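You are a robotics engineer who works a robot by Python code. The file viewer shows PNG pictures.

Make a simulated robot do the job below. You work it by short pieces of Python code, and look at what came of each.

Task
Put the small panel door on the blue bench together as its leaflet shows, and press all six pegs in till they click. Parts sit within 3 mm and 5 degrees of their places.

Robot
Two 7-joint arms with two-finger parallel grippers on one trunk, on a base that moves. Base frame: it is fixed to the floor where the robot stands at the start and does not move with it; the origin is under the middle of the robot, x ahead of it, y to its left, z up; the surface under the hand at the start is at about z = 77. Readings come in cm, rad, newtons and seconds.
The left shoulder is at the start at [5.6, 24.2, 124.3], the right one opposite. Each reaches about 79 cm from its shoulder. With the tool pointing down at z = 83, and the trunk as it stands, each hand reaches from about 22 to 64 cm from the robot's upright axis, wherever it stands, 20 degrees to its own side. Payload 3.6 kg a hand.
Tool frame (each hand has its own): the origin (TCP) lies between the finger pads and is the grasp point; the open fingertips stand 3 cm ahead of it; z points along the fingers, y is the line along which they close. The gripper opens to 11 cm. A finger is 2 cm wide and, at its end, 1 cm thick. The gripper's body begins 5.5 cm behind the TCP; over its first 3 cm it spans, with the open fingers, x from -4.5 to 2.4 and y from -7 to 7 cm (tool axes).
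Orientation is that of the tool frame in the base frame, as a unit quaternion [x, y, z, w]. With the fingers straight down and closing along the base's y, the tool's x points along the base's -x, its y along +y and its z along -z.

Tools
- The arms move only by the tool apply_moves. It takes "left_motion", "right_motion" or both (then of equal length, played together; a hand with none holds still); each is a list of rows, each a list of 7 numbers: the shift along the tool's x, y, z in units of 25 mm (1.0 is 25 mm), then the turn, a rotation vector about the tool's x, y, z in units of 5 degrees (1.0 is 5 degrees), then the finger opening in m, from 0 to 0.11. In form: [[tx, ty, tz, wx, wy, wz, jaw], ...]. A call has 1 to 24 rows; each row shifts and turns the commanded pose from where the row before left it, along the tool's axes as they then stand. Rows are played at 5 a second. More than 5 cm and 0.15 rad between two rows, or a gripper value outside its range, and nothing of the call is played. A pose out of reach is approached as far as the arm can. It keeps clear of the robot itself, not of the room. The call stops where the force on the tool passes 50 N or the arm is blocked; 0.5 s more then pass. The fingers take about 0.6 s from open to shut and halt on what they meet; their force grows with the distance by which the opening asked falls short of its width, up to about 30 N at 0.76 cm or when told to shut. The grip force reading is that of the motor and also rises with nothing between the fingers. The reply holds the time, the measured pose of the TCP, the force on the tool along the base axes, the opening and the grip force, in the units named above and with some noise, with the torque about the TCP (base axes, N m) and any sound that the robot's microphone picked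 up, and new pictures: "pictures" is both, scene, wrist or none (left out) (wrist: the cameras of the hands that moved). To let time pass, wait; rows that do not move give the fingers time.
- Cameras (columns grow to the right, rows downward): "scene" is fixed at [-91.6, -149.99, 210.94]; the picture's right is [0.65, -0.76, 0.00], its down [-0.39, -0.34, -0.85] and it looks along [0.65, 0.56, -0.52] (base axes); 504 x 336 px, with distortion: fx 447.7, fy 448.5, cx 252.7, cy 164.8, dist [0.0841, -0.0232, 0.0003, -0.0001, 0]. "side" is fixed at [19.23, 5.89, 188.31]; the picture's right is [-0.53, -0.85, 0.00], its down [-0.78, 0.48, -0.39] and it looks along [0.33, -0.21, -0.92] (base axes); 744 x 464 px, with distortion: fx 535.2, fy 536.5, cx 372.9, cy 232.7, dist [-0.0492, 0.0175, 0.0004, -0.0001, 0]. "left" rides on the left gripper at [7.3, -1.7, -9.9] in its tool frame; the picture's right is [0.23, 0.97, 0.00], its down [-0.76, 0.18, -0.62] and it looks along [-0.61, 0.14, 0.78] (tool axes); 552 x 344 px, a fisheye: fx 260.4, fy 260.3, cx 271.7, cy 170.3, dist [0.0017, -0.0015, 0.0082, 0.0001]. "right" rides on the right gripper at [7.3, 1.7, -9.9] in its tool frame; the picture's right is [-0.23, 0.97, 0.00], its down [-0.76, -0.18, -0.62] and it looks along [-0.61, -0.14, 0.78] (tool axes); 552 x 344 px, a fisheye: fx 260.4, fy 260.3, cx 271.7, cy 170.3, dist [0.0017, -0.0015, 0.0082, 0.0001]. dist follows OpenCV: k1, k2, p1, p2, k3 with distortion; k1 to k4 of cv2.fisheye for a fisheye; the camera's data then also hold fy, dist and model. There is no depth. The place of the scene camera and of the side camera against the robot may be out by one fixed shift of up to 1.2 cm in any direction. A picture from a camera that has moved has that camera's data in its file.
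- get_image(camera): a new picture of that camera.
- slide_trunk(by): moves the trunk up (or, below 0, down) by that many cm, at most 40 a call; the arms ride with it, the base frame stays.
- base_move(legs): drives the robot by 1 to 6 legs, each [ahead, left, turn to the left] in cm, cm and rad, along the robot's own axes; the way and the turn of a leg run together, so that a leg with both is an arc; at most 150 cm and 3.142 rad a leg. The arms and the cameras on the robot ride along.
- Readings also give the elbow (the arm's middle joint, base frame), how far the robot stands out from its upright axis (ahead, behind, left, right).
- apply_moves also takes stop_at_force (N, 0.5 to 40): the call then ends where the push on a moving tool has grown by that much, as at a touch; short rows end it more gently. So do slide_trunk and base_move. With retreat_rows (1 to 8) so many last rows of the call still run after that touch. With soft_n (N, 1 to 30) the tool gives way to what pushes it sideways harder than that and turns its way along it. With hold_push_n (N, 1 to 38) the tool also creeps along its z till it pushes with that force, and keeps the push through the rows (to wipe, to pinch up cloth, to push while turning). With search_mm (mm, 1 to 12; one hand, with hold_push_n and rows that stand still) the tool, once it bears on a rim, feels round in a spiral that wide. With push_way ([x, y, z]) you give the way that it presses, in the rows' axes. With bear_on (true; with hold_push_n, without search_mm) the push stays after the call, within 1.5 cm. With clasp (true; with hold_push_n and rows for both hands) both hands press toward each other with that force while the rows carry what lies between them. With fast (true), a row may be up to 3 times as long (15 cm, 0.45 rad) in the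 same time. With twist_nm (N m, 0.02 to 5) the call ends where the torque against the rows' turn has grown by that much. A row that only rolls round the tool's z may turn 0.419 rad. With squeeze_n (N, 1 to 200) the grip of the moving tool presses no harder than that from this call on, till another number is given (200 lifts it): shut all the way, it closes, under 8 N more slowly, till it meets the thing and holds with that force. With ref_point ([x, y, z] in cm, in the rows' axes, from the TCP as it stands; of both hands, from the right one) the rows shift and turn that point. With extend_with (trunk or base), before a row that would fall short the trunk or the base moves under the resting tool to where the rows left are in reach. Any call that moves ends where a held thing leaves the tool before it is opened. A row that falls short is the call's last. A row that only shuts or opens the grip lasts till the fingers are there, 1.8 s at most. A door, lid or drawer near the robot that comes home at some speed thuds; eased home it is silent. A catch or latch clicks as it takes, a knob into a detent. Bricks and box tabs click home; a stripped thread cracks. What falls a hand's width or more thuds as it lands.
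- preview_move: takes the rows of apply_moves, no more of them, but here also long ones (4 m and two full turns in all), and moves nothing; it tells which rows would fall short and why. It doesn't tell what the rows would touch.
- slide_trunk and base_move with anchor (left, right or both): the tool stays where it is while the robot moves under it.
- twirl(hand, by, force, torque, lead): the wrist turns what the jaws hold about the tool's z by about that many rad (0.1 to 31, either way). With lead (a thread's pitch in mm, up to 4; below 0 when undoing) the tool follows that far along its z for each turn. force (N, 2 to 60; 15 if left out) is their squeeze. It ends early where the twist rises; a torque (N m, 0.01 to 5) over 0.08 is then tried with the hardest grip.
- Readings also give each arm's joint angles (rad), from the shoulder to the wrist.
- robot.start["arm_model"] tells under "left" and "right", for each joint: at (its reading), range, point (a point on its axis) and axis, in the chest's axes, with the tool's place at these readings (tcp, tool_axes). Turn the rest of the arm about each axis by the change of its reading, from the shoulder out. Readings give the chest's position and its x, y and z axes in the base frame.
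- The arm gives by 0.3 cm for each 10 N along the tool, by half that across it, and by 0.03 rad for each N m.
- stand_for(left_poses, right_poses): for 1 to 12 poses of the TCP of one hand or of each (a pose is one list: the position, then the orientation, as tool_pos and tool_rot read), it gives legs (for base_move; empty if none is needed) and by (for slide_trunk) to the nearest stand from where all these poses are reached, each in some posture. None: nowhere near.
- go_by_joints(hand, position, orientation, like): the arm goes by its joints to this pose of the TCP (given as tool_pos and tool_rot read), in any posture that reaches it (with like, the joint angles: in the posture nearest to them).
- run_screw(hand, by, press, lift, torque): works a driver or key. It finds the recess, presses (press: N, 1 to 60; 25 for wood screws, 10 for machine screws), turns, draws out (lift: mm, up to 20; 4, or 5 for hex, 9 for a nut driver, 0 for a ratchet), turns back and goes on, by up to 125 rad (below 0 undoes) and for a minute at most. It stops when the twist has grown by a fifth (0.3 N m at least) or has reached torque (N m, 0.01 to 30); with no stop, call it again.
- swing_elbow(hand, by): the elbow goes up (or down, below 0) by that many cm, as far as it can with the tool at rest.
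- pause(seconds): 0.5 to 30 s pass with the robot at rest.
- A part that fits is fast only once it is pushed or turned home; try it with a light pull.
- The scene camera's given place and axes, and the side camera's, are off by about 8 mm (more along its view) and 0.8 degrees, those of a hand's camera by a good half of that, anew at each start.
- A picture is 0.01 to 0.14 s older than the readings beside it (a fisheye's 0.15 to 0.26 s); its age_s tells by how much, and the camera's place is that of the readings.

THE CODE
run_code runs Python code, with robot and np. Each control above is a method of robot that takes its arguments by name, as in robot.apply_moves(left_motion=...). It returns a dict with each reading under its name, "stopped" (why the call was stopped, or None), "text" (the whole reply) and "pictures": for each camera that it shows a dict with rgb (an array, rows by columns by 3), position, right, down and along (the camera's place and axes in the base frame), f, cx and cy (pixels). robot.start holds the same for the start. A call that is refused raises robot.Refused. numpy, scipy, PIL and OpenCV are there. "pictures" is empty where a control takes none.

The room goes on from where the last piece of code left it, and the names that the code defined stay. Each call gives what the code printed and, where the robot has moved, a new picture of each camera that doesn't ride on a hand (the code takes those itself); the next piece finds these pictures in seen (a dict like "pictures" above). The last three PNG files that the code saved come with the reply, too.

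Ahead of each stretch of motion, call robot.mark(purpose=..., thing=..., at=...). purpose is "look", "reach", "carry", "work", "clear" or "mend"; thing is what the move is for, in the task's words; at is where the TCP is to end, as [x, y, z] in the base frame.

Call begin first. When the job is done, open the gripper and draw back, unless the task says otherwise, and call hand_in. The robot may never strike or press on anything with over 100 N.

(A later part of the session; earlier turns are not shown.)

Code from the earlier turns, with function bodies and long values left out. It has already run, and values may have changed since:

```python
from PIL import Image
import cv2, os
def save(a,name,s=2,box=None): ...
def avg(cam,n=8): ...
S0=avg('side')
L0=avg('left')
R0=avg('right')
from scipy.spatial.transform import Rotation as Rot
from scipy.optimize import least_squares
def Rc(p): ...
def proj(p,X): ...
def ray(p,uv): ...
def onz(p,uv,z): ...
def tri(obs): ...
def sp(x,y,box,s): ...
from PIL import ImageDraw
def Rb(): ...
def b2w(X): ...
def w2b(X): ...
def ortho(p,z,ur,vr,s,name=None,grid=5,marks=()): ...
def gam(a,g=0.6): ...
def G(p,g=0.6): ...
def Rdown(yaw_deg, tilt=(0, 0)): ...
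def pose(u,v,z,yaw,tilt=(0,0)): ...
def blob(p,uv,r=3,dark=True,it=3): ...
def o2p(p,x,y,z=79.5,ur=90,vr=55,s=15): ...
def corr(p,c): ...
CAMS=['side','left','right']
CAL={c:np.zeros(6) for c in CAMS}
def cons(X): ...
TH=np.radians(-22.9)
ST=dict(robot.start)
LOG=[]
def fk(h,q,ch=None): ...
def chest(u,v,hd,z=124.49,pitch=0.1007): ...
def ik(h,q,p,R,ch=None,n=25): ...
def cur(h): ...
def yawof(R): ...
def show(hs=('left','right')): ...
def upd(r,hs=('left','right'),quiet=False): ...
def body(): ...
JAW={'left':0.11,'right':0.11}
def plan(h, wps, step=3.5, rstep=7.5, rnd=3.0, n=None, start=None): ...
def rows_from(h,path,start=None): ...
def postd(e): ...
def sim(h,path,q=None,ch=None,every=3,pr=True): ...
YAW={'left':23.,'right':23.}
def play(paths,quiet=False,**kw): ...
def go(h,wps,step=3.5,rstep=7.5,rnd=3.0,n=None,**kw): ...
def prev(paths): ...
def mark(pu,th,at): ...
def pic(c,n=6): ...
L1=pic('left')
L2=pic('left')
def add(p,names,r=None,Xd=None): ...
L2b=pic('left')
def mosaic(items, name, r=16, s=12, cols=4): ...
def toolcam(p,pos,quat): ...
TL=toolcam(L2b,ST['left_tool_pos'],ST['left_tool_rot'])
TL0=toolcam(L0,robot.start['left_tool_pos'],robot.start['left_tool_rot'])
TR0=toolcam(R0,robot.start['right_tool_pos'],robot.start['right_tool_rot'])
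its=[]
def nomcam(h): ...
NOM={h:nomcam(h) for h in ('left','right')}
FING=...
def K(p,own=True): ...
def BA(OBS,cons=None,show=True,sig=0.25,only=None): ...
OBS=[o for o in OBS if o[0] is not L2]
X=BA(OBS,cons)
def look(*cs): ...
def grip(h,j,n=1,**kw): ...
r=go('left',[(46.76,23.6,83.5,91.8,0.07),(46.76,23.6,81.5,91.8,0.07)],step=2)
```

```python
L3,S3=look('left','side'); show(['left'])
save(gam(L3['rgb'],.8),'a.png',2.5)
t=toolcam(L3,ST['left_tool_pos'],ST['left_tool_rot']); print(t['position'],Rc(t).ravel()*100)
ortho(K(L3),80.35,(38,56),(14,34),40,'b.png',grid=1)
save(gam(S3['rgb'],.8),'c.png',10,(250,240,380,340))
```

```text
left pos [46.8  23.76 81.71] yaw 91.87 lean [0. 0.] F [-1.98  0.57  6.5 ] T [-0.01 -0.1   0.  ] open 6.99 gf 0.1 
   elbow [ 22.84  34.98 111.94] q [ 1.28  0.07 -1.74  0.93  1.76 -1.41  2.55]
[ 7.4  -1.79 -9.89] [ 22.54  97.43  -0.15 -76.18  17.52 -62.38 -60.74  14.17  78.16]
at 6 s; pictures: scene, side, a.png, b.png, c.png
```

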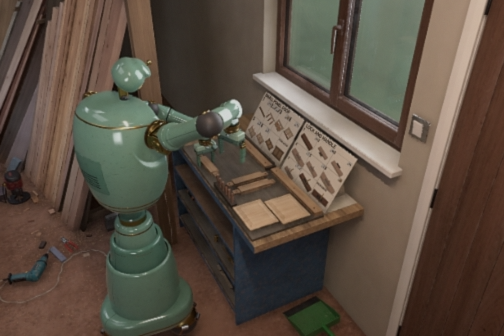

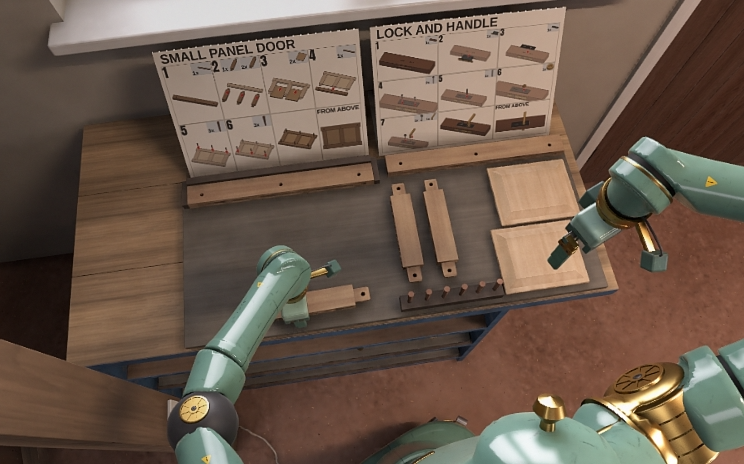

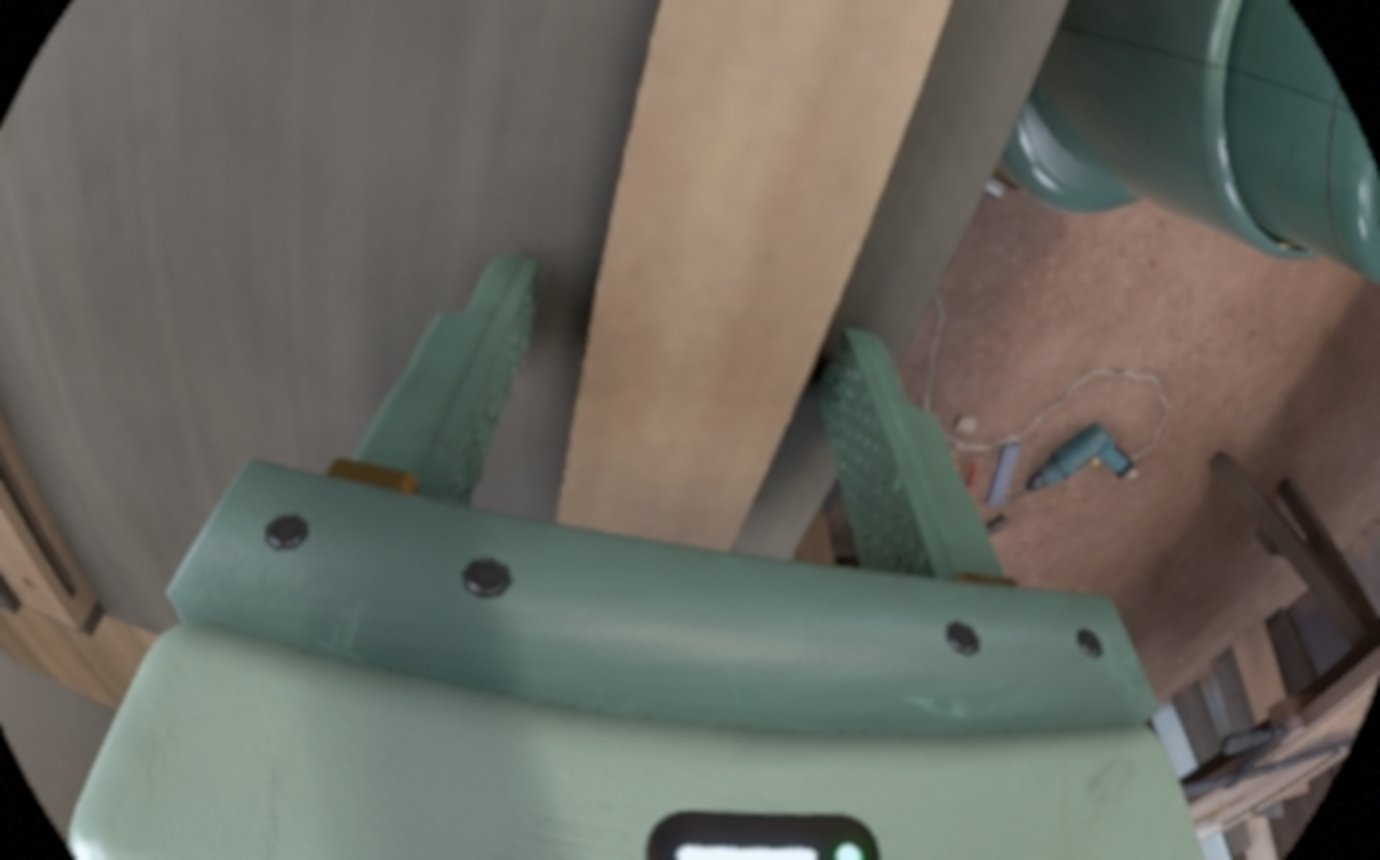

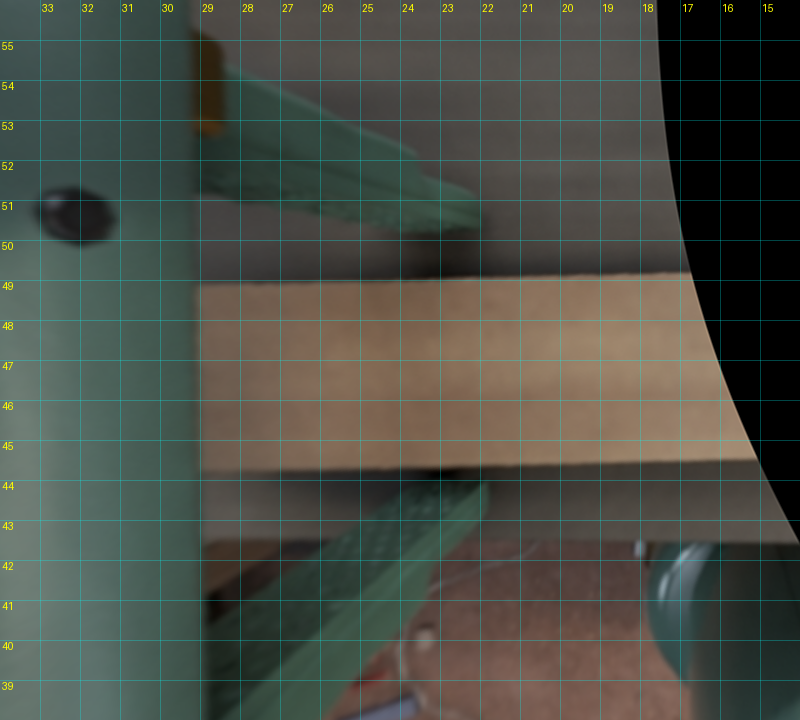

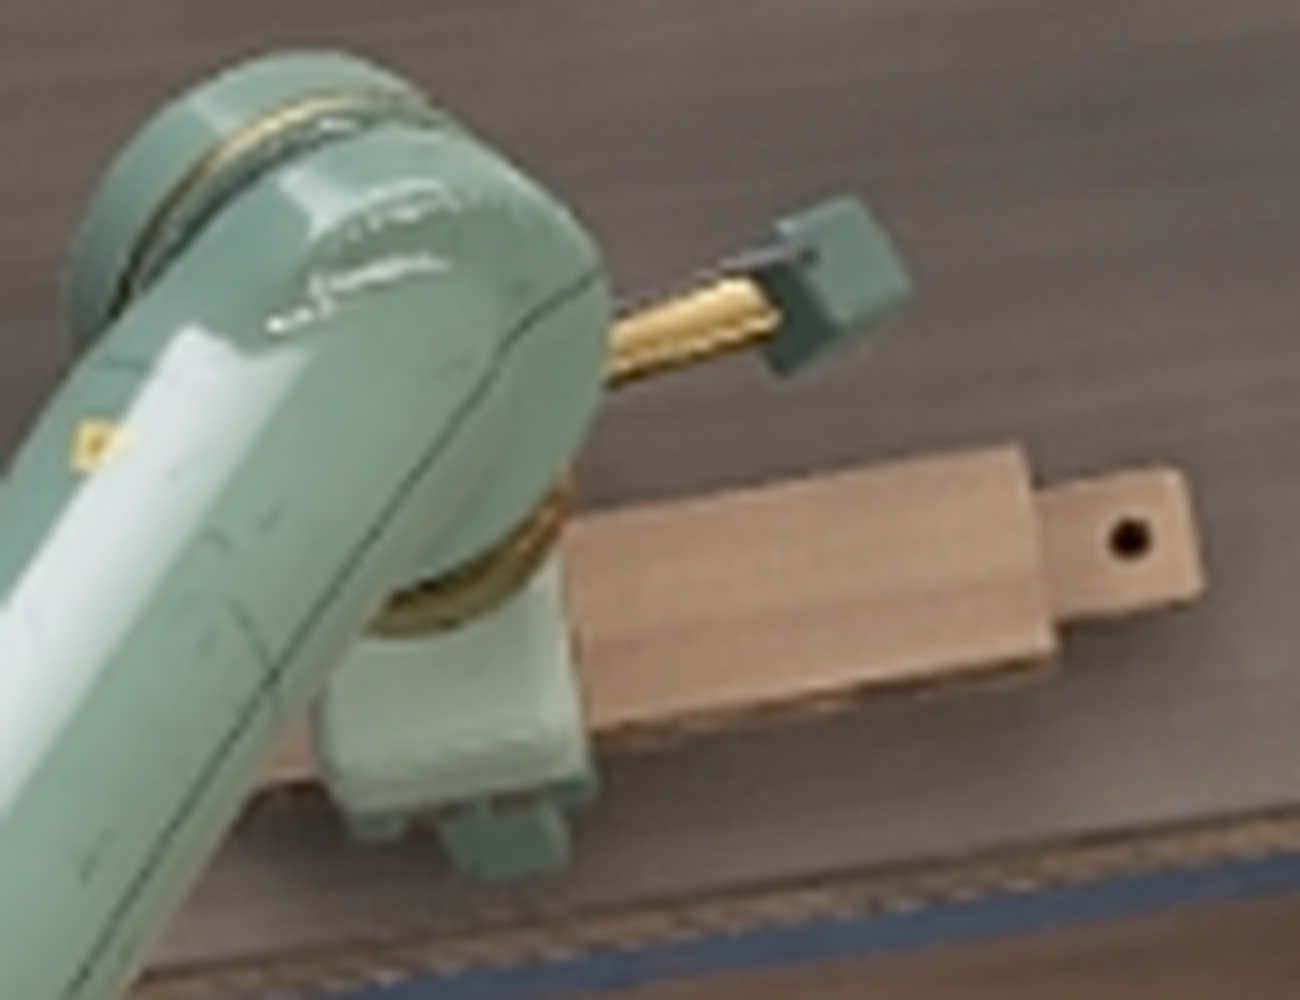

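```python
upd(robot.apply_moves(left_motion=[[0,0,-0.16,0,0,0,0.07],[0,0,0,0,0,0,0.0]]),('left',)); JAW['left']=0.0
L4,S4=look('left','side'); show(['left'])
save(gam(L4['rgb'],.8),'a.png',2)
ortho(K(L4),80.8,(40,54),(14,32),50,'b.png',grid=1);
```

```text
t 7.9 stopped: None {"left joints allow a turn about the tool's z of": [5.585, -0.524]}
left pos [46.76 23.64 81.93] yaw 91.87 lean [0.06 0.1 ] F [-0.33  0.51 -0.5 ] T [ 0.04 -0.01 -0.01] open 4.46 gf 29.7 
   elbow [ 22.86  35.2  112.38] q [ 1.29  0.07 -1.74  0.95  1.76 -1.42  2.56]
left pos [46.75 23.63 81.91] yaw 91.87 lean [0.06 0.1 ] F [-0.34 -0.47 -0.7 ] T [0.05 0.01 0.02] open 4.46 gf 29.8 
   elbow [ 22.52  35.21 112.07] q [ 1.29  0.07 -1.74  0.95  1.76 -1.42  2.56]
at 8 s; pictures: scene, side, a.png, b.png
```

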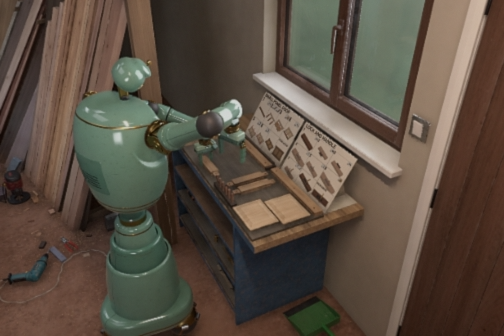

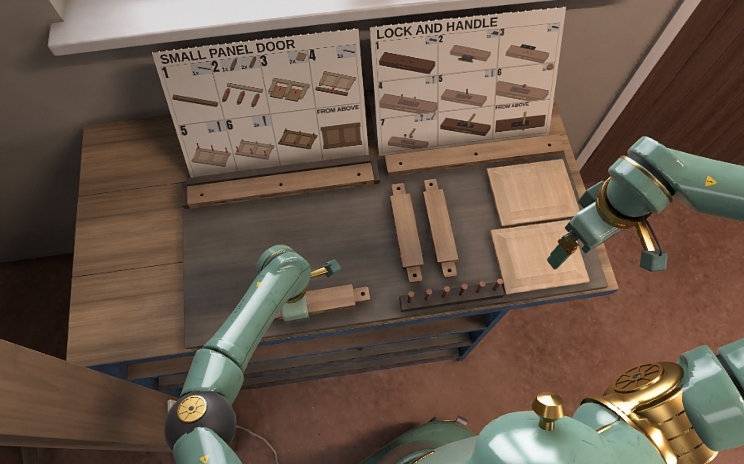

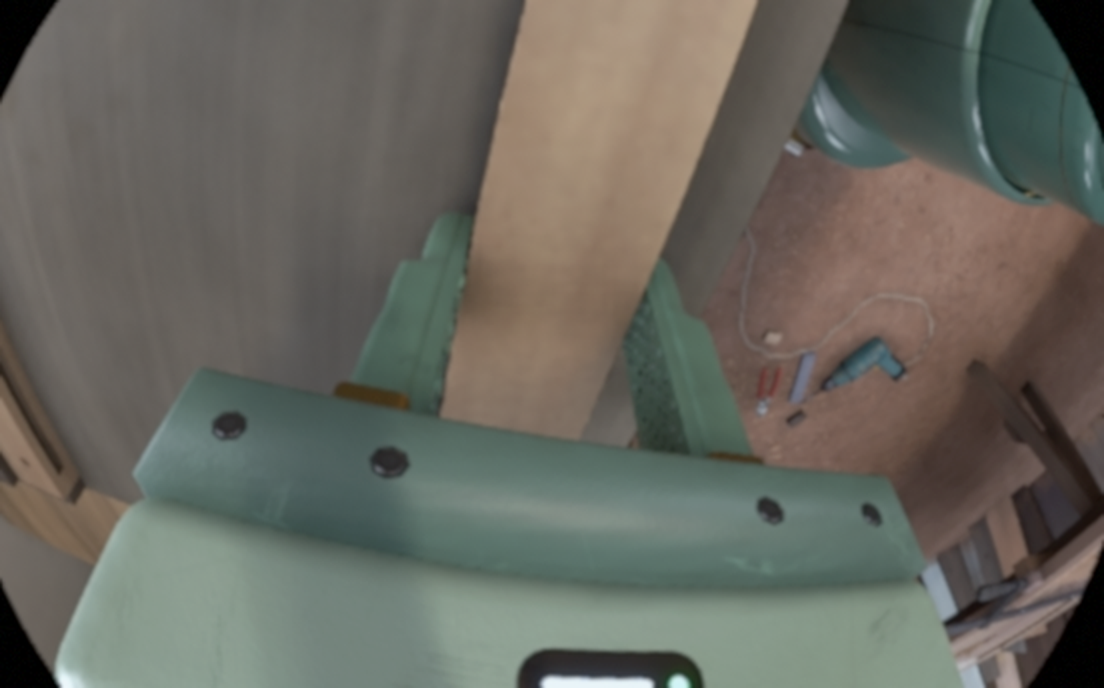

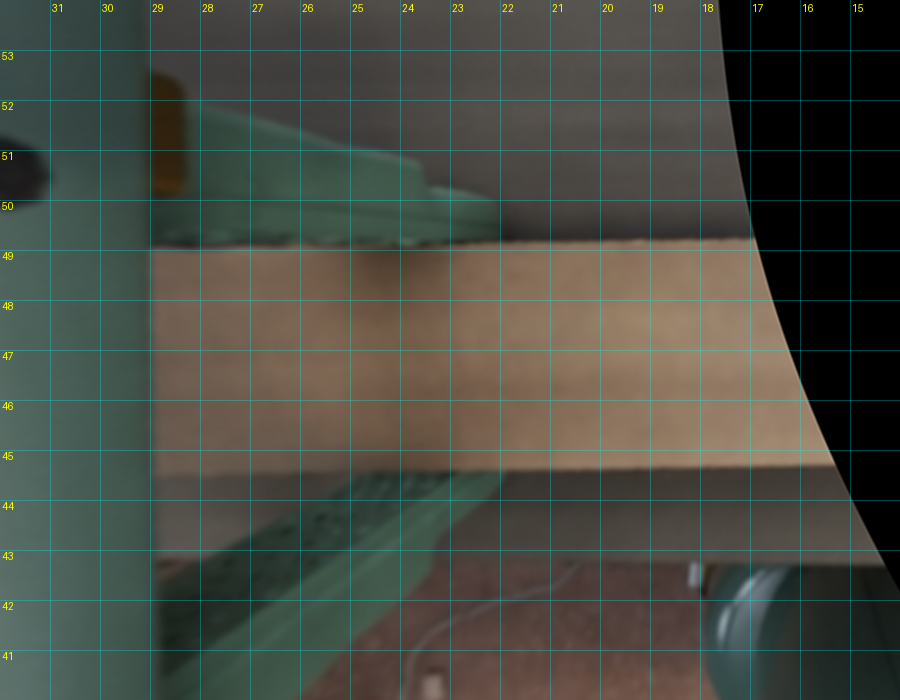

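```python
def edge(pk,a,b,z,w=0.5,sign=0,n=24,tf=None,ch=None):
    # finds the strongest edge near segment a-b on plane z; sign +1: brighter to the left of a->b
    tf=tf or b2w; a=np.array(a,float); b=np.array(b,float); d=(b-a)/np.linalg.norm(b-a); nr=np.array([-d[1],d[0]])
    ts=np.linspace(0,1,n*4); ss=np.linspace(-w,w,81)
    Q=a+ts[:,None,None]*(b-a)+ss[None,:,None]*nr; m=proj(pk,tf(np.concatenate([Q,np.full(Q.shape[:2]+(1,),z)],-1))).astype(np.float32)
    img=(pk['rgb'][...,0] if ch is None else pk['rgb']@np.array(ch)).astype(np.float32)
    I=cv2.remap(img,m[...,0],m[...,1],cv2.INTER_CUBIC).reshape(n,4,-1).mean(1); g=np.gradient(cv2.GaussianBlur(I,(7,1),1.5),axis=1)
    if sign==0: gm=g.mean(0); sign=np.sign(gm[np.abs(gm).argmax()])
    g=g*sign; off=[]
    for r in g:
        i=r.argmax(); lo=i; hi=i
        while lo>0 and r[lo-1]>.4*r[i]: lo-=1
        while hi<80 and r[hi+1]>.4*r[i]: hi+=1
        ww=r[lo:hi+1]-.4*r[i]+1e-9; off.append((ww*ss[lo:hi+1]).sum()/ww.sum())
    t=ts.reshape(n,4).mean(1); off=np.array(off); s=least_squares(lambda c:c[0]+c[1]*t-off,[np.median(off),0],loss='soft_l1',f_scale=0.02).x
    A=a+s[0]*nr; Bp=b+(s[0]+s[1])*nr
    return A,Bp,round(float(np.degrees(np.arctan2(*(Bp-A)[::-1]))),2),round(float(np.std(s[0]+s[1]*t-off)),3)
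for nm,p in (('S0',S0),('S3',S3),('S4',S4),('L0',L0),('L2b',L2b),('L3',L3),('L4',L4)):
    v0,v1=(13,19) if nm in('S3','S4') else (18,28.5)
    print(nm,edge(K(p),(49.25,v0),(49.0,v1),80.8,sign=1),edge(K(p),(44.7,v0),(44.5,v1),80.8,sign=-1))
for p in (S0,S3,S4): print(w2b(onz(K(p),blob(p,proj(K(p),b2w(X['Cb']))),80)))
def intool(p): q=dict(NOM[p['cam']]); q['rgb']=p['rgb']; return corr(q,CAL[p['cam']])
idt=lambda x:x
print(edge(intool(L4),(-5,2.27),(6,2.27),1.1,tf=idt),edge(intool(L4),(-5,-2.27),(6,-2.27),1.1,tf=idt))
t=toolcam(L4,ST['left_tool_pos'],ST['left_tool_rot']); print(t['position'],Rc(t).ravel()*100); body()
```

```text
S0 (array([49.07, 18.  ]), array([48.78, 28.49]), 91.58, 0.054) (array([44.59, 18.  ]), array([44.28, 28.5 ]), 91.66, 0.026)
S3 (array([49.24, 13.  ]), array([49.05, 19.  ]), 91.87, 0.023) (array([44.71, 13.  ]), array([44.56, 19.  ]), 91.44, 0.018)
S4 (array([49.27, 13.  ]), array([49.15, 19.01]), 91.07, 0.025) (array([44.75, 13.  ]), array([44.65, 19.  ]), 90.93, 0.03)
L0 (array([49.11, 18.  ]), array([48.79, 28.49]), 91.77, 0.011) (array([44.53, 18.  ]), array([44.21, 28.49]), 91.74, 0.012)
L2b (array([49.13, 18.  ]), array([48.83, 28.5 ]), 91.61, 0.009) (array([44.62, 18.  ]), array([44.36, 28.5 ]), 91.39, 0.008)
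L3 (array([49.14, 18.  ]), array([48.87, 28.5 ]), 91.48, 0.009) (array([44.61, 18.  ]), array([44.39, 28.5 ]), 91.22, 0.014)
L4 (array([49.21, 18.  ]), array([49.02, 28.5 ]), 91.01, 0.04) (array([44.65, 18.  ]), array([44.51, 28.5 ]), 90.77, 0.013)
[47.09 10.24 80.  ]
[47.08 10.24 80.  ]
[47.12 10.26 80.  ]
(array([-5.  ,  2.18]), array([6.  , 2.38]), 1.03, 0.014) (array([-5.  , -2.31]), array([ 6.  , -2.16]), 0.76, 0.033)
[ 7.12 -1.85 -9.9 ] [ 22.54  97.43  -0.15 -76.13  17.51 -62.43 -60.8   14.18  78.11]
base [0.09 0.09] hd 22.6 chest [  3.33   1.33 124.47] pitch 0.101 [58.3, 27.0, 30.7, 58.9] [-35.9, 40.5]
at 8 s; pictures: none, as the robot has not moved
```

```python
def fixcam(p,pos):
    h=p['cam']; Rt=Rc(p).T@Rc(NOM[h]); p['position']=np.array(pos)+Rt@NOM[h]['position']; p['Rt']=Rt; p['tp']=np.array(pos)
fixcam(L0,robot.start['left_tool_pos']); fixcam(R0,robot.start['right_tool_pos']); fixcam(L1,LOG[0]['left_tool_pos']); fixcam(L2b,LOG[2]['left_tool_pos'])
for p in (L3,L4): fixcam(p,p['st']['left_tool_pos'])
def look(*cs):
    upd(robot.pause(seconds=0.5),quiet=True); out=[]
    for c in cs:
        p=pic(c); p['st']={k:v for k,v in ST.items() if k not in('pictures','arm_model','text')}; out.append(p)
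        if c in NOM: fixcam(p,ST[c+'_tool_pos'])
    return out if len(out)>1 else out[0]
def simseq(h,start,wps,q,ch,pr=False):
    res=[]; s=list(start)+[0.05]
    for w in wps:
        w=list(w)+[0.05]; pa=plan(h,[w],start=s); em=0; pm=99
        for x in pa:
            q,e,el=ik(h,q,b2w(x[:3]),Rdown(x[3]),ch); em=max(em,e); pm=min(pm,postd(el))
        res.append((em,pm,q[3])); s=w
        if pr: print(w[:4],'q',q,'err %.2f'%em,'elbow',el,'post %.0f'%pm)
    return q,np.array(res)
for b in [(15,0,-10,112),(15,0,0,112),(14,-3,-5,112),(12,-3,-10,112),(16,-2,0,112),(16,-2,-5,124.5),(16,-2,-10,124.5),(16,-2,-5,116)]:
    ch=chest(*b); q=np.array(ST['left_joint angles']); T,R,_,_=fk('left',q,ch)
    q,res=simseq('left',list(w2b(T))+[yawof(R)],[(63.5,7.2,82,0),(67.6,7.2,82,0),(63,-1.3,82,0),(63.5,25,82,0),(63,-8.8,82,0),(63.5,43,82,0),(67.6,43,82,0)],q,ch)
    print(b,w2b(T),'\n',res.T)
```

```text
(15, 0, -10, 112) [67.02 -5.45 69.51] 
 [[ 0.01  0.01  0.01  0.01  0.01  0.    0.01]
 [29.37 29.53 31.34 14.42 15.04  5.48  5.83]
 [ 1.74  1.55  1.57  1.87  1.33  1.65  1.46]]
(15, 0, 0, 112) [67.17  3.66 69.51] 
 [[ 0.    0.01  0.01  0.01  0.01  0.    0.01]
 [28.46 28.69 30.96 14.19 14.77  5.81  6.17]
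 [ 1.52  1.31  1.34  1.69  1.05  1.49  1.27]]
(14, -3, -5, 112) [66.29 -3.9  69.51] 
 [[ 0.01  0.01  0.01  0.01  0.01  0.    0.01]
 [28.56 28.79 31.04 14.75 15.27  8.31  8.62]
 [ 1.64  1.43  1.49  1.73  1.26  1.46  1.24]]
(12, -3, -10, 112) [64.02 -8.45 69.51] 
 [[ 0.01  0.01  0.01  0.01  0.01  0.    0.01]
 [28.6  28.84 31.1  15.03 15.53  9.01  9.31]
 [ 1.65  1.45  1.51  1.72  1.29  1.44  1.22]]
(16, -2, 0, 112) [68.17  1.66 69.51] 
 [[ 0.    0.01  0.01  0.01  0.01  0.    0.01]
 [28.53 28.75 30.96 14.37 14.93  6.98  7.3 ]
 [ 1.61  1.4   1.45  1.73  1.2   1.49  1.28]]
(16, -2, -5, 124.5) [68.29 -2.9  82.01] 
 [[ 0.    0.01  0.01  0.01  0.01  0.    0.01]
 [30.49 30.72 32.95 17.36 17.87 10.17 10.58]
 [ 1.47  1.27  1.31  1.58  1.04  1.33  1.1 ]]
(16, -2, -10, 124.5) [68.02 -7.45 82.01] 
 [[ 0.01  0.01  0.01  0.01  0.01  0.    0.01]
 [31.04 31.24 33.21 17.83 18.35 10.57 10.95]
 [ 1.57  1.39  1.42  1.67  1.18  1.4   1.2 ]]
(16, -2, -5, 116) [68.29 -2.9  73.51] 
 [[ 0.    0.01  0.01  0.01  0.01  0.    0.01]
 [29.26 29.46 31.49 15.07 15.63  7.43  7.78]
 [ 1.66  1.46  1.5   1.76  1.26  1.52  1.31]]
at 8 s; pictures: none, as the robot has not moved
```

```python
def leg(u,v,hd):
    x,y,h0=ST['robot x, y, heading']; th=np.radians(hd)+TH-h0; d=b2w([u,v,0])-[x,y,0]
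    a=Rot.from_euler('z',-h0-th/2).apply(d)/np.sinc(th/2/np.pi); return [float(a[0]),float(a[1]),float(th)]
mark('carry','rail',(63.5,7.2,82))
go('left',[(46.5,23.7,84,88,0),(43,25.5,90,26,0)])
lg=leg(16,-1,-3); print(lg)
upd(robot.base_move(legs=[lg])); YAW['left']=0; YAW['right']=-3; body()
L5,R5,S5=look('left','right','side')
save(gam(L5['rgb'],.8),'a.png',2.5); save(gam(R5['rgb'],.8),'b.png',2.5)
```

```text
t 11.2 stopped: None {"left joints allow a turn about the tool's z of": [4.712, -1.396]}
left pos [43.06 25.52 90.08] yaw 25.76 lean [-0.21 -0.09] F [ 0.94 -0.69 -1.4 ] T [ 0.04 -0.07  0.03] open 4.46 gf 29.5 
   elbow [ 20.04  42.23 115.49] q [ 1.39  0.31 -1.65  1.4   1.83 -1.64  1.66]
[15.620067479022175, -3.818198969097021, -0.44704027626653137]
t 14.2 stopped: stopped in leg 1: the held thing left the tool; the commanded pose is now the measured one {'stopped in leg 1': 'the held thing left the tool; the commanded pose is now the measured one'}
left pos [61.27  9.62 90.24] yaw 6.35 lean [-0.47 -0.  ] F [-0.24 -0.21  0.3 ] T [-0.03  0.02  0.  ] open 0.02 gf 21.3 
   elbow [ 45.31  32.77 115.77] q [ 1.39  0.3  -1.65  1.39  1.83 -1.64  1.66]
right pos [ 42.69 -36.45 113.74] yaw 3.32 lean [0. 0.] F [ 0.23 -1.31  0.  ] T [0.   0.   0.02] open 10.99 gf 0.0 
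   elbow [ 18.58 -50.71 140.36] q [ 0.4   2.13 -0.25  2.38 -1.56  1.49 -3.  ]
base [12.07 -0.38] hd 3.4 chest [ 15.8    0.16 124.59] pitch 0.100 [55.2, 31.1, 37.4, 58.8] [-35.9, 40.4]
at 15 s; pictures: scene, side, a.png, b.png
```

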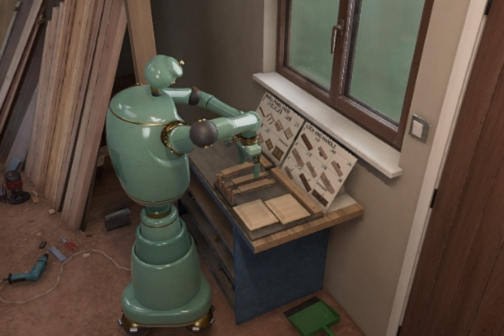

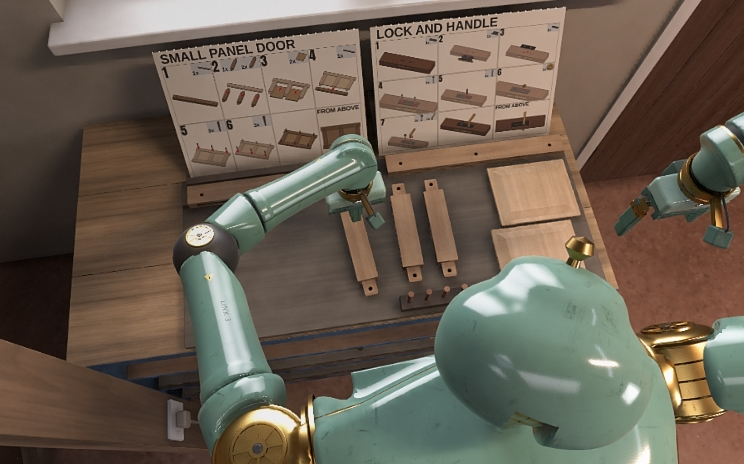

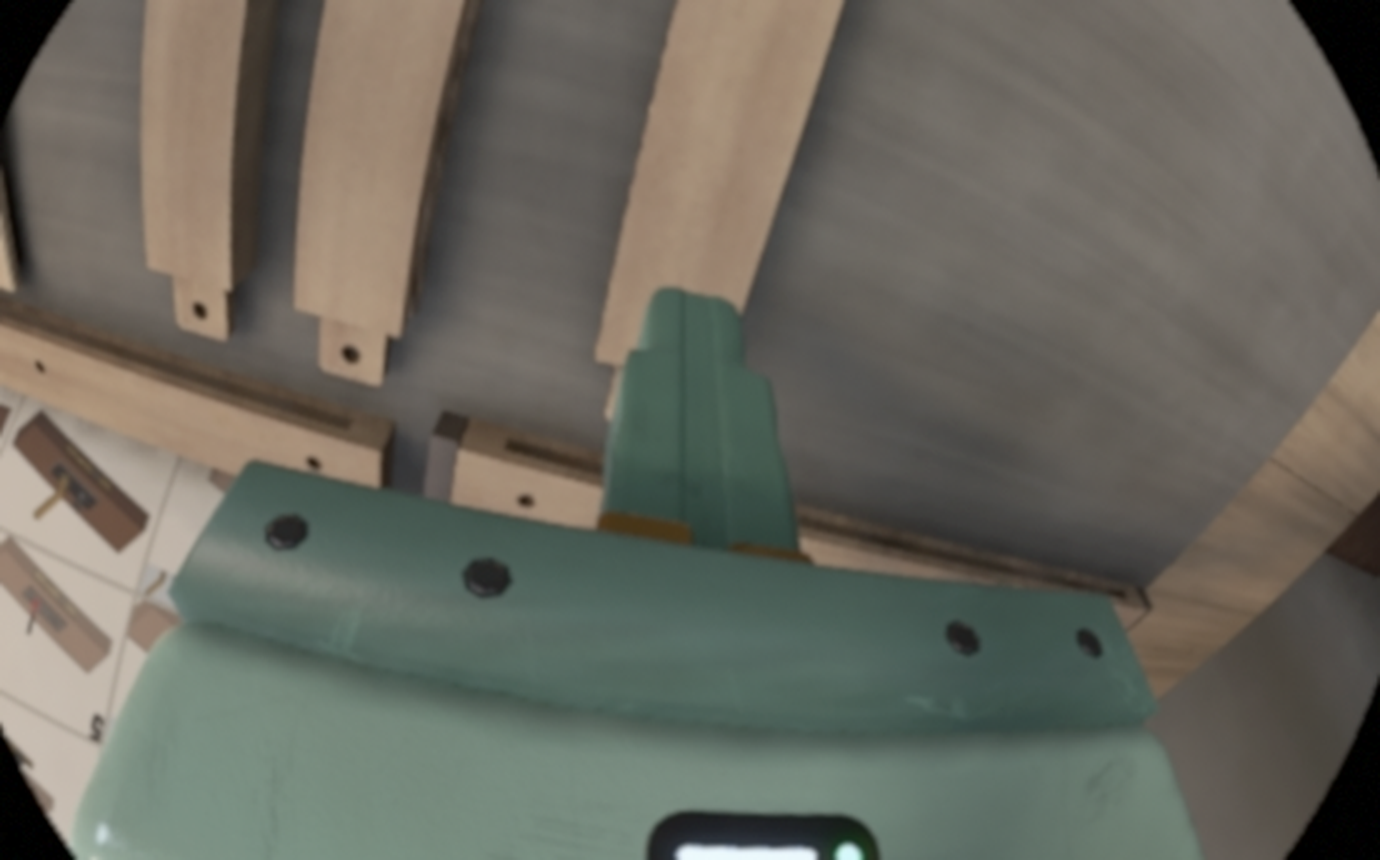

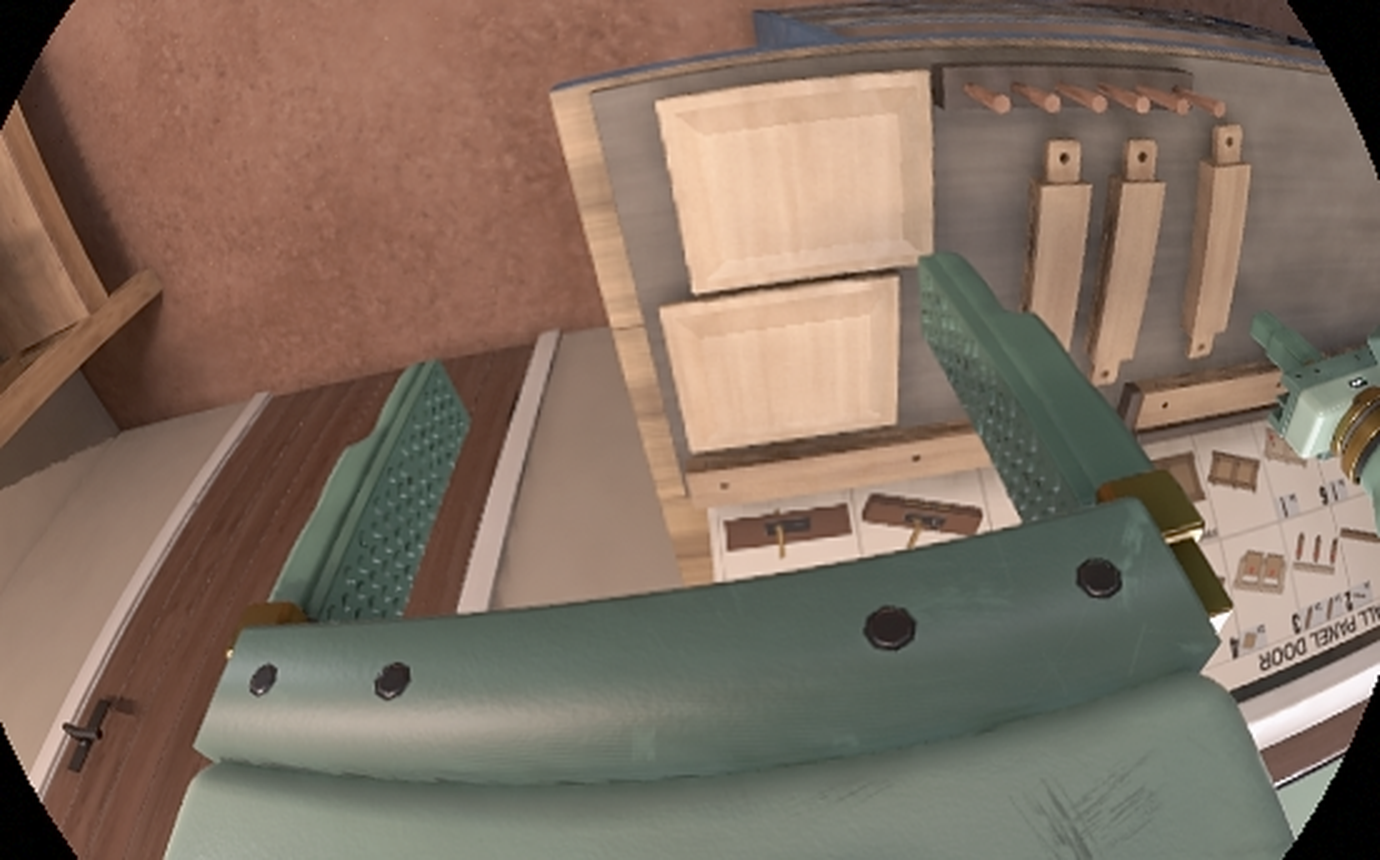

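```python
print(LOG[-2]['text'])
add(L5,['h3','s2a','s2b','Aa','Ba'],r=5); add(R5,['h3','s2b','s2c','Aa','Ab','Bb'],r=3)
X=BA(OBS,cons)
ortho(K(S5),80.8,(42,80),(-12,20),25,'a.png',grid=2)
ortho(G(K(L5),.7),80.8,(52,80),(-14,30),30,'b.png',grid=2)
save(gam(R5['rgb'],.8),'c.png',8,(380,20,530,180))
```

```text
time: 14.2
left_tool_pos: [60.18, -14.98, 90.24]
left_tool_rot: [0.144, 0.99, 0.001, -0.004]
left_contact_force: [-0.3, -0.1, 0.3]
left_ft_torque: [-0.02, 0.03, 0.0]
left_opening: 0.02
left_grasp_force: 21.3
left_joint angles: [1.391, 0.305, -1.648, 1.391, 1.834, -1.641, 1.662]
left_elbow: [54.49, 12.56, 115.77]
right_tool_pos: [25.14, -50.19, 113.74]
right_tool_rot: [0.17, 0.985, 0.0, 0.0]
right_contact_force: [-0.3, -1.3, 0.0]
right_ft_torque: [0.0, 0.0, 0.02]
right_opening: 10.99
right_grasp_force: 0.0
right_joint angles: [0.396, 2.131, -0.251, 2.375, -1.557, 1.491, -2.997]
right_elbow: [-2.62, -53.94, 140.36]
trunk travel left (down, up): [-35.9, 40.4]
robot x, y, heading: [10.97, -5.05, -0.34]
stands out: [55.2, 31.1, 37.4, 58.8]
chest position: [14.62, -6.0, 124.59]
chest axes: [[0.9373, -0.3339, -0.0997], [0.3355, 0.942, -0.0002], [0.094, -0.0333, 0.995]]
stopped in leg 1: the held thing left the tool; the commanded pose is now the measured one
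h3 [210.62 199.96] [-0.82 -0.01]
s2a [126.65 185.46] [-1.97  1.54]
s2b [ 17.8  147.91] [-2.22 -1.52]
Aa [140.73 142.6 ] [-1.1  -1.29]
Ba [ 81.   125.39] [-1.54 -1.58]
h3 [465.02 162.14] [ 0.54 -0.47]
s2b [365.45 183.02] [ 0.59 -0.13]
s2c [288.86 193.92] [ 0.36 -0.04]
Aa [441.04 149.74] [ 0.51 -0.55]
Ab [456.03  62.63] [ 0.47 -0.22]
Bb [425.05  62.97] [ 0.09 -0.21]
side 11 rms 0.08 max 0.30 s2a [ 0. -0.  0.] [0. 0. 0.]
left 8 rms 0.12 max 0.21 h2 [-0.01  0.03  0.02] [-0.06  0.06 -0.01]
right 9 rms 0.11 max 0.25 s2a [ 0.01  0.02 -0.  ] [-0.04  0.04  0.03]
left 3 rms 0.08 max 0.12 h3 [-0.13 -0.04  0.2 ] [-0.04 -0.36  0.72]
side 3 rms 0.06 max 0.09 h3 [-0.  0. -0.] [-0. -0. -0.]
left 2 rms 0.08 max 0.09 h1 [-0.01 -0.02  0.  ] [-0.01  0.06 -0.04]
left 5 rms 0.50 max 1.54 s2a [ 0.03 -0.03 -0.04] [ 0.04 -0.06 -0.09]
right 6 rms 0.08 max 0.13 Bb [-0.  0. -0.] [-0.01 -0.02  0.03]
fingers left [-0.11 -0.42  0.13 -0.69 -0.2   0.55 -0.49 -0.38]
fingers left [-0.27  0.08  0.3   0.1   0.12  0.55  0.21  0.05]
fingers right [-0.19 -0.19  0.31  0.6  -0.   -0.5  -0.23  0.08]
finger pars [-0.02  0.04 -0.03]
side [-0.45  0.6   0.78] [ 0.09 -0.21  0.45] sd [0.37 0.48 0.23] [0.24 0.18 0.12]
left [-0.07  0.09 -0.02] [-0.17  0.08  0.26] sd [0.04 0.07 0.13] [0.18 0.15 0.11]
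right [ 0.09 -0.3   0.35] [ 0.2   0.12 -0.32] sd [0.04 0.07 0.12] [0.15 0.12 0.11]
Aa [70.29 -1.29 79.91] [0.09 0.06 0.16]
Ab [49.47 -1.26 79.91] [0.07 0.06 0.16]
Ba [70.29 -8.81 79.91] [0.1  0.07 0.16]
Bb [49.48 -8.78 79.91] [0.07 0.06 0.16]
Ca [46.41 30.91 79.91] [0.07 0.09 0.16]
Cb [47.05 10.13 79.91] [0.06 0.06 0.16]
h1 [74.77 42.66 80.69] [0.14 0.14 0.18]
h2 [74.75 24.91 80.69] [0.11 0.1  0.18]
h3 [74.74  7.17 80.68] [0.11 0.08 0.18]
s2a [76.29 -2.73 80.69] [0.12 0.07 0.18]
s2b [ 76.25 -20.49  80.69] [0.13 0.07 0.18]
s2c [ 76.22 -38.26  80.69] [0.16 0.1  0.18]
at 15 s; pictures: a.png, b.png, c.png
```

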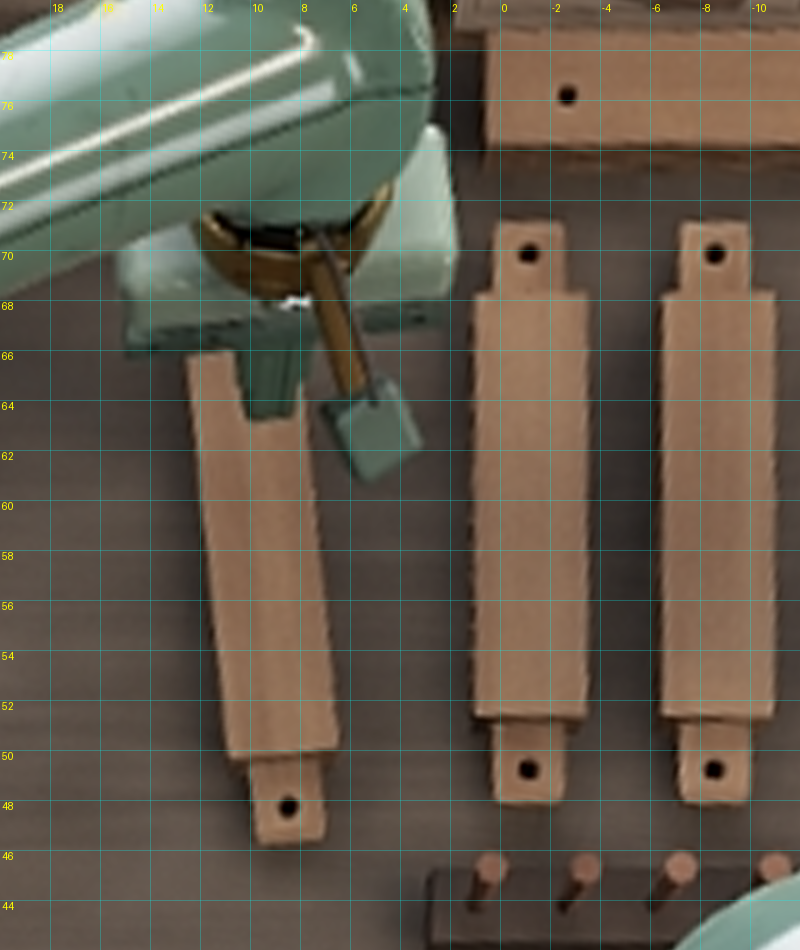

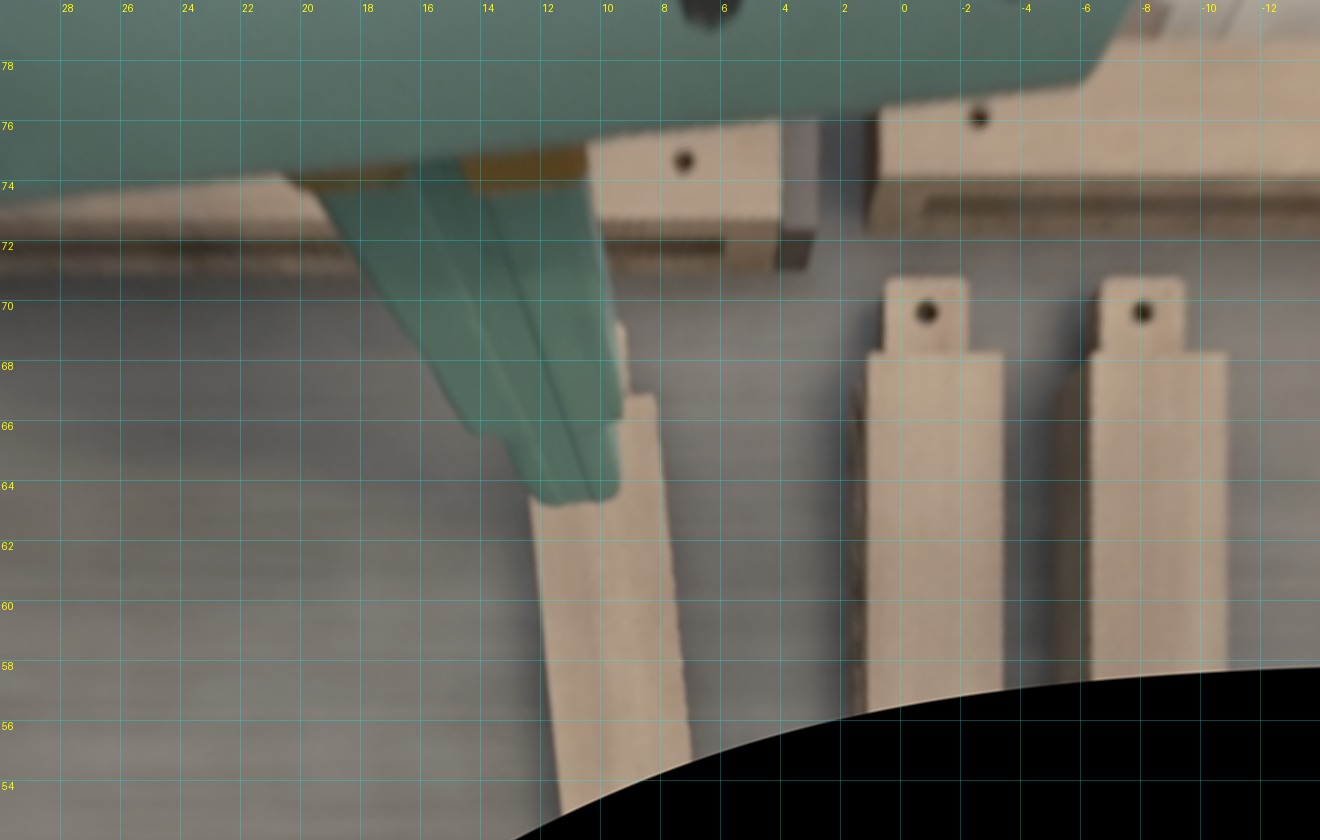

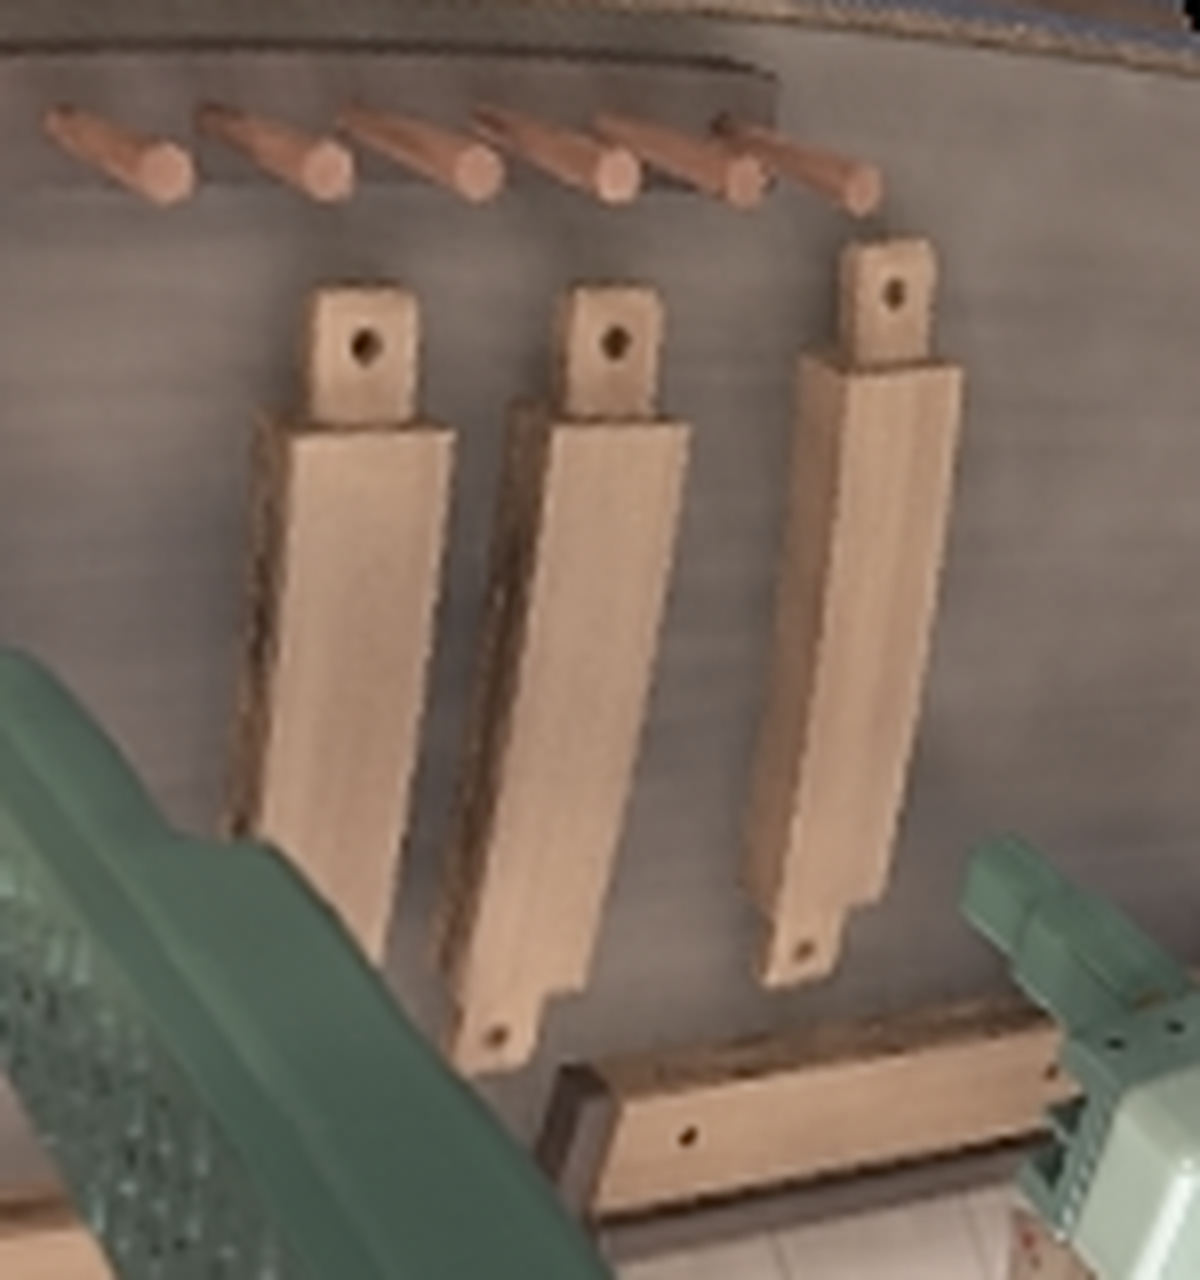

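```python
OBS=[o for o in OBS if not(o[0] is L5 and o[1]=='s2a')]
X=BA(OBS,cons,show=False); print({k:np.round(v,2) for k,v in X.items()})
ZT=80.75
for p in (S5,L5): print(edge(K(p),(55,7.0),(62.5,7.75),ZT,sign=1),edge(K(p),(53.5,11.35),(62.5,12.25),ZT,sign=-1))
print(edge(K(S5),(50.1,6.8),(49.75,10.7),ZT,sign=-1,w=0.3),edge(K(L5),(66.9,8.3),(66.83,8.9),ZT,sign=1,n=4))
for p in (S5,R5): print(w2b(onz(K(p),blob(p,proj(K(p),b2w([47.9,8.5,80]))),79.95)))
print(w2b(onz(K(R5),blob(R5,proj(K(R5),b2w([68.6,10.6,80]))),79.95)))
mark('mend','rail',(58.3,9.58,81.9))
go('left',[(59,9.6,86.5,5.8,0.07),(58.3,9.58,84.5,5.7,0.07)],step=1.6)
if ST['left_opening']>6.5:
    go('left',[(58.3,9.58,81.88,5.7,0.07)],step=2)
    L6=look('left')
    grip('left',0.0)
    L7,R7,S7=look('left','right','side'); show(['left'])
    for p in (L6,L7): print(edge(intool(p),(-5,2.27),(6,2.27),1.13,tf=idt,sign=-1),edge(intool(p),(-5,-2.27),(6,-2.27),1.13,tf=idt,sign=1))
    save(gam(L7['rgb'],.8),'a.png',2); save(gam(R7['rgb'],.8),'c.png',8,(400,20,550,180))
```

```text
{'Aa': array([70.31, -1.29, 79.88]), 'Ab': array([49.46, -1.25, 79.89]), 'Ba': array([70.3 , -8.81, 79.88]), 'Bb': array([49.48, -8.78, 79.88]), 'Ca': array([46.4 , 30.93, 79.89]), 'Cb': array([47.05, 10.13, 79.88]), 'h1': array([74.8 , 42.7 , 80.64]), 'h2': array([74.79, 24.94, 80.64]), 'h3': array([74.79,  7.19, 80.64]), 's2a': array([76.25, -2.73, 80.64]), 's2b': array([ 76.26, -20.51,  80.64]), 's2c': array([ 76.27, -38.29,  80.64])}
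(array([55.01,  6.92]), array([62.5,  7.7]), 5.96, 0.021) (array([53.51, 11.28]), array([62.5 , 12.21]), 5.88, 0.023)
(array([55.  ,  6.99]), array([62.5 ,  7.75]), 5.79, 0.012) (array([53.5 , 11.37]), array([62.5 , 12.28]), 5.8, 0.004)
(array([50.05,  6.8 ]), array([49.66, 10.69]), 95.74, 0.024) (array([66.91,  8.3 ]), array([66.86,  8.9 ]), 95.16, 0.005)
[47.95  8.43 79.95]
[47.97  8.41 79.95]
[68.61 10.57 79.95]
t 16.4 stopped: None {"left joints allow a turn about the tool's z of": [4.538, -1.396]}
left pos [58.34  9.46 84.44] yaw 5.41 lean [0.17 0.28] F [-0.5 -0.1 -0.5] T [-0.01 -0.    0.02] open 6.92 gf 0.1 
   elbow [ 43.93  33.04 112.44] q [ 1.28  0.32 -1.69  1.44  1.67 -1.54  1.68]
t 18.3 stopped: None {"left joints allow a turn about the tool's z of": [4.538, -1.396]}
left pos [58.18  9.62 81.92] yaw 5.99 lean [-0.16 -0.28] F [ 0.47 -0.34 -0.9 ] T [-0.03  0.02 -0.02] open 6.92 gf 0.1 
   elbow [ 43.33  32.48 110.83] q [ 1.23  0.31 -1.69  1.38  1.63 -1.49  1.64]
t 19.8 stopped: None {'left_mean force': [0.11, -0.05, 0.06], 'right_mean force': [0.1, -0.08, -0.26], "left joints allow a turn about the tool's z of": [4.538, -1.396]}
left pos [58.23  9.63 81.91] yaw 5.99 lean [-0.44 -0.11] F [0.08 0.58 0.1 ] T [-0.01 -0.03  0.01] open 4.49 gf 30.4 
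   elbow [ 43.33  32.48 110.83] q [ 1.23  0.31 -1.69  1.38  1.63 -1.49  1.63]
left pos [58.34  9.65 81.99] yaw 5.99 lean [-0.44 -0.11] F [-0.54 -0.01  0.9 ] T [-0.01 -0.01 -0.01] open 4.49 gf 29.7 
   elbow [ 43.33  32.48 110.83] q [ 1.23  0.31 -1.69  1.38  1.63 -1.49  1.63]
(array([-5.  ,  2.07]), array([6.  , 2.12]), 0.24, 0.005) (array([-5.  , -2.38]), array([ 6.  , -2.34]), 0.2, 0.013)
(array([-5.  ,  2.23]), array([6.  , 2.26]), 0.18, 0.01) (array([-5. , -2.3]), array([ 6.  , -2.19]), 0.58, 0.032)
at 20 s; pictures: scene, side, a.png, c.png
```

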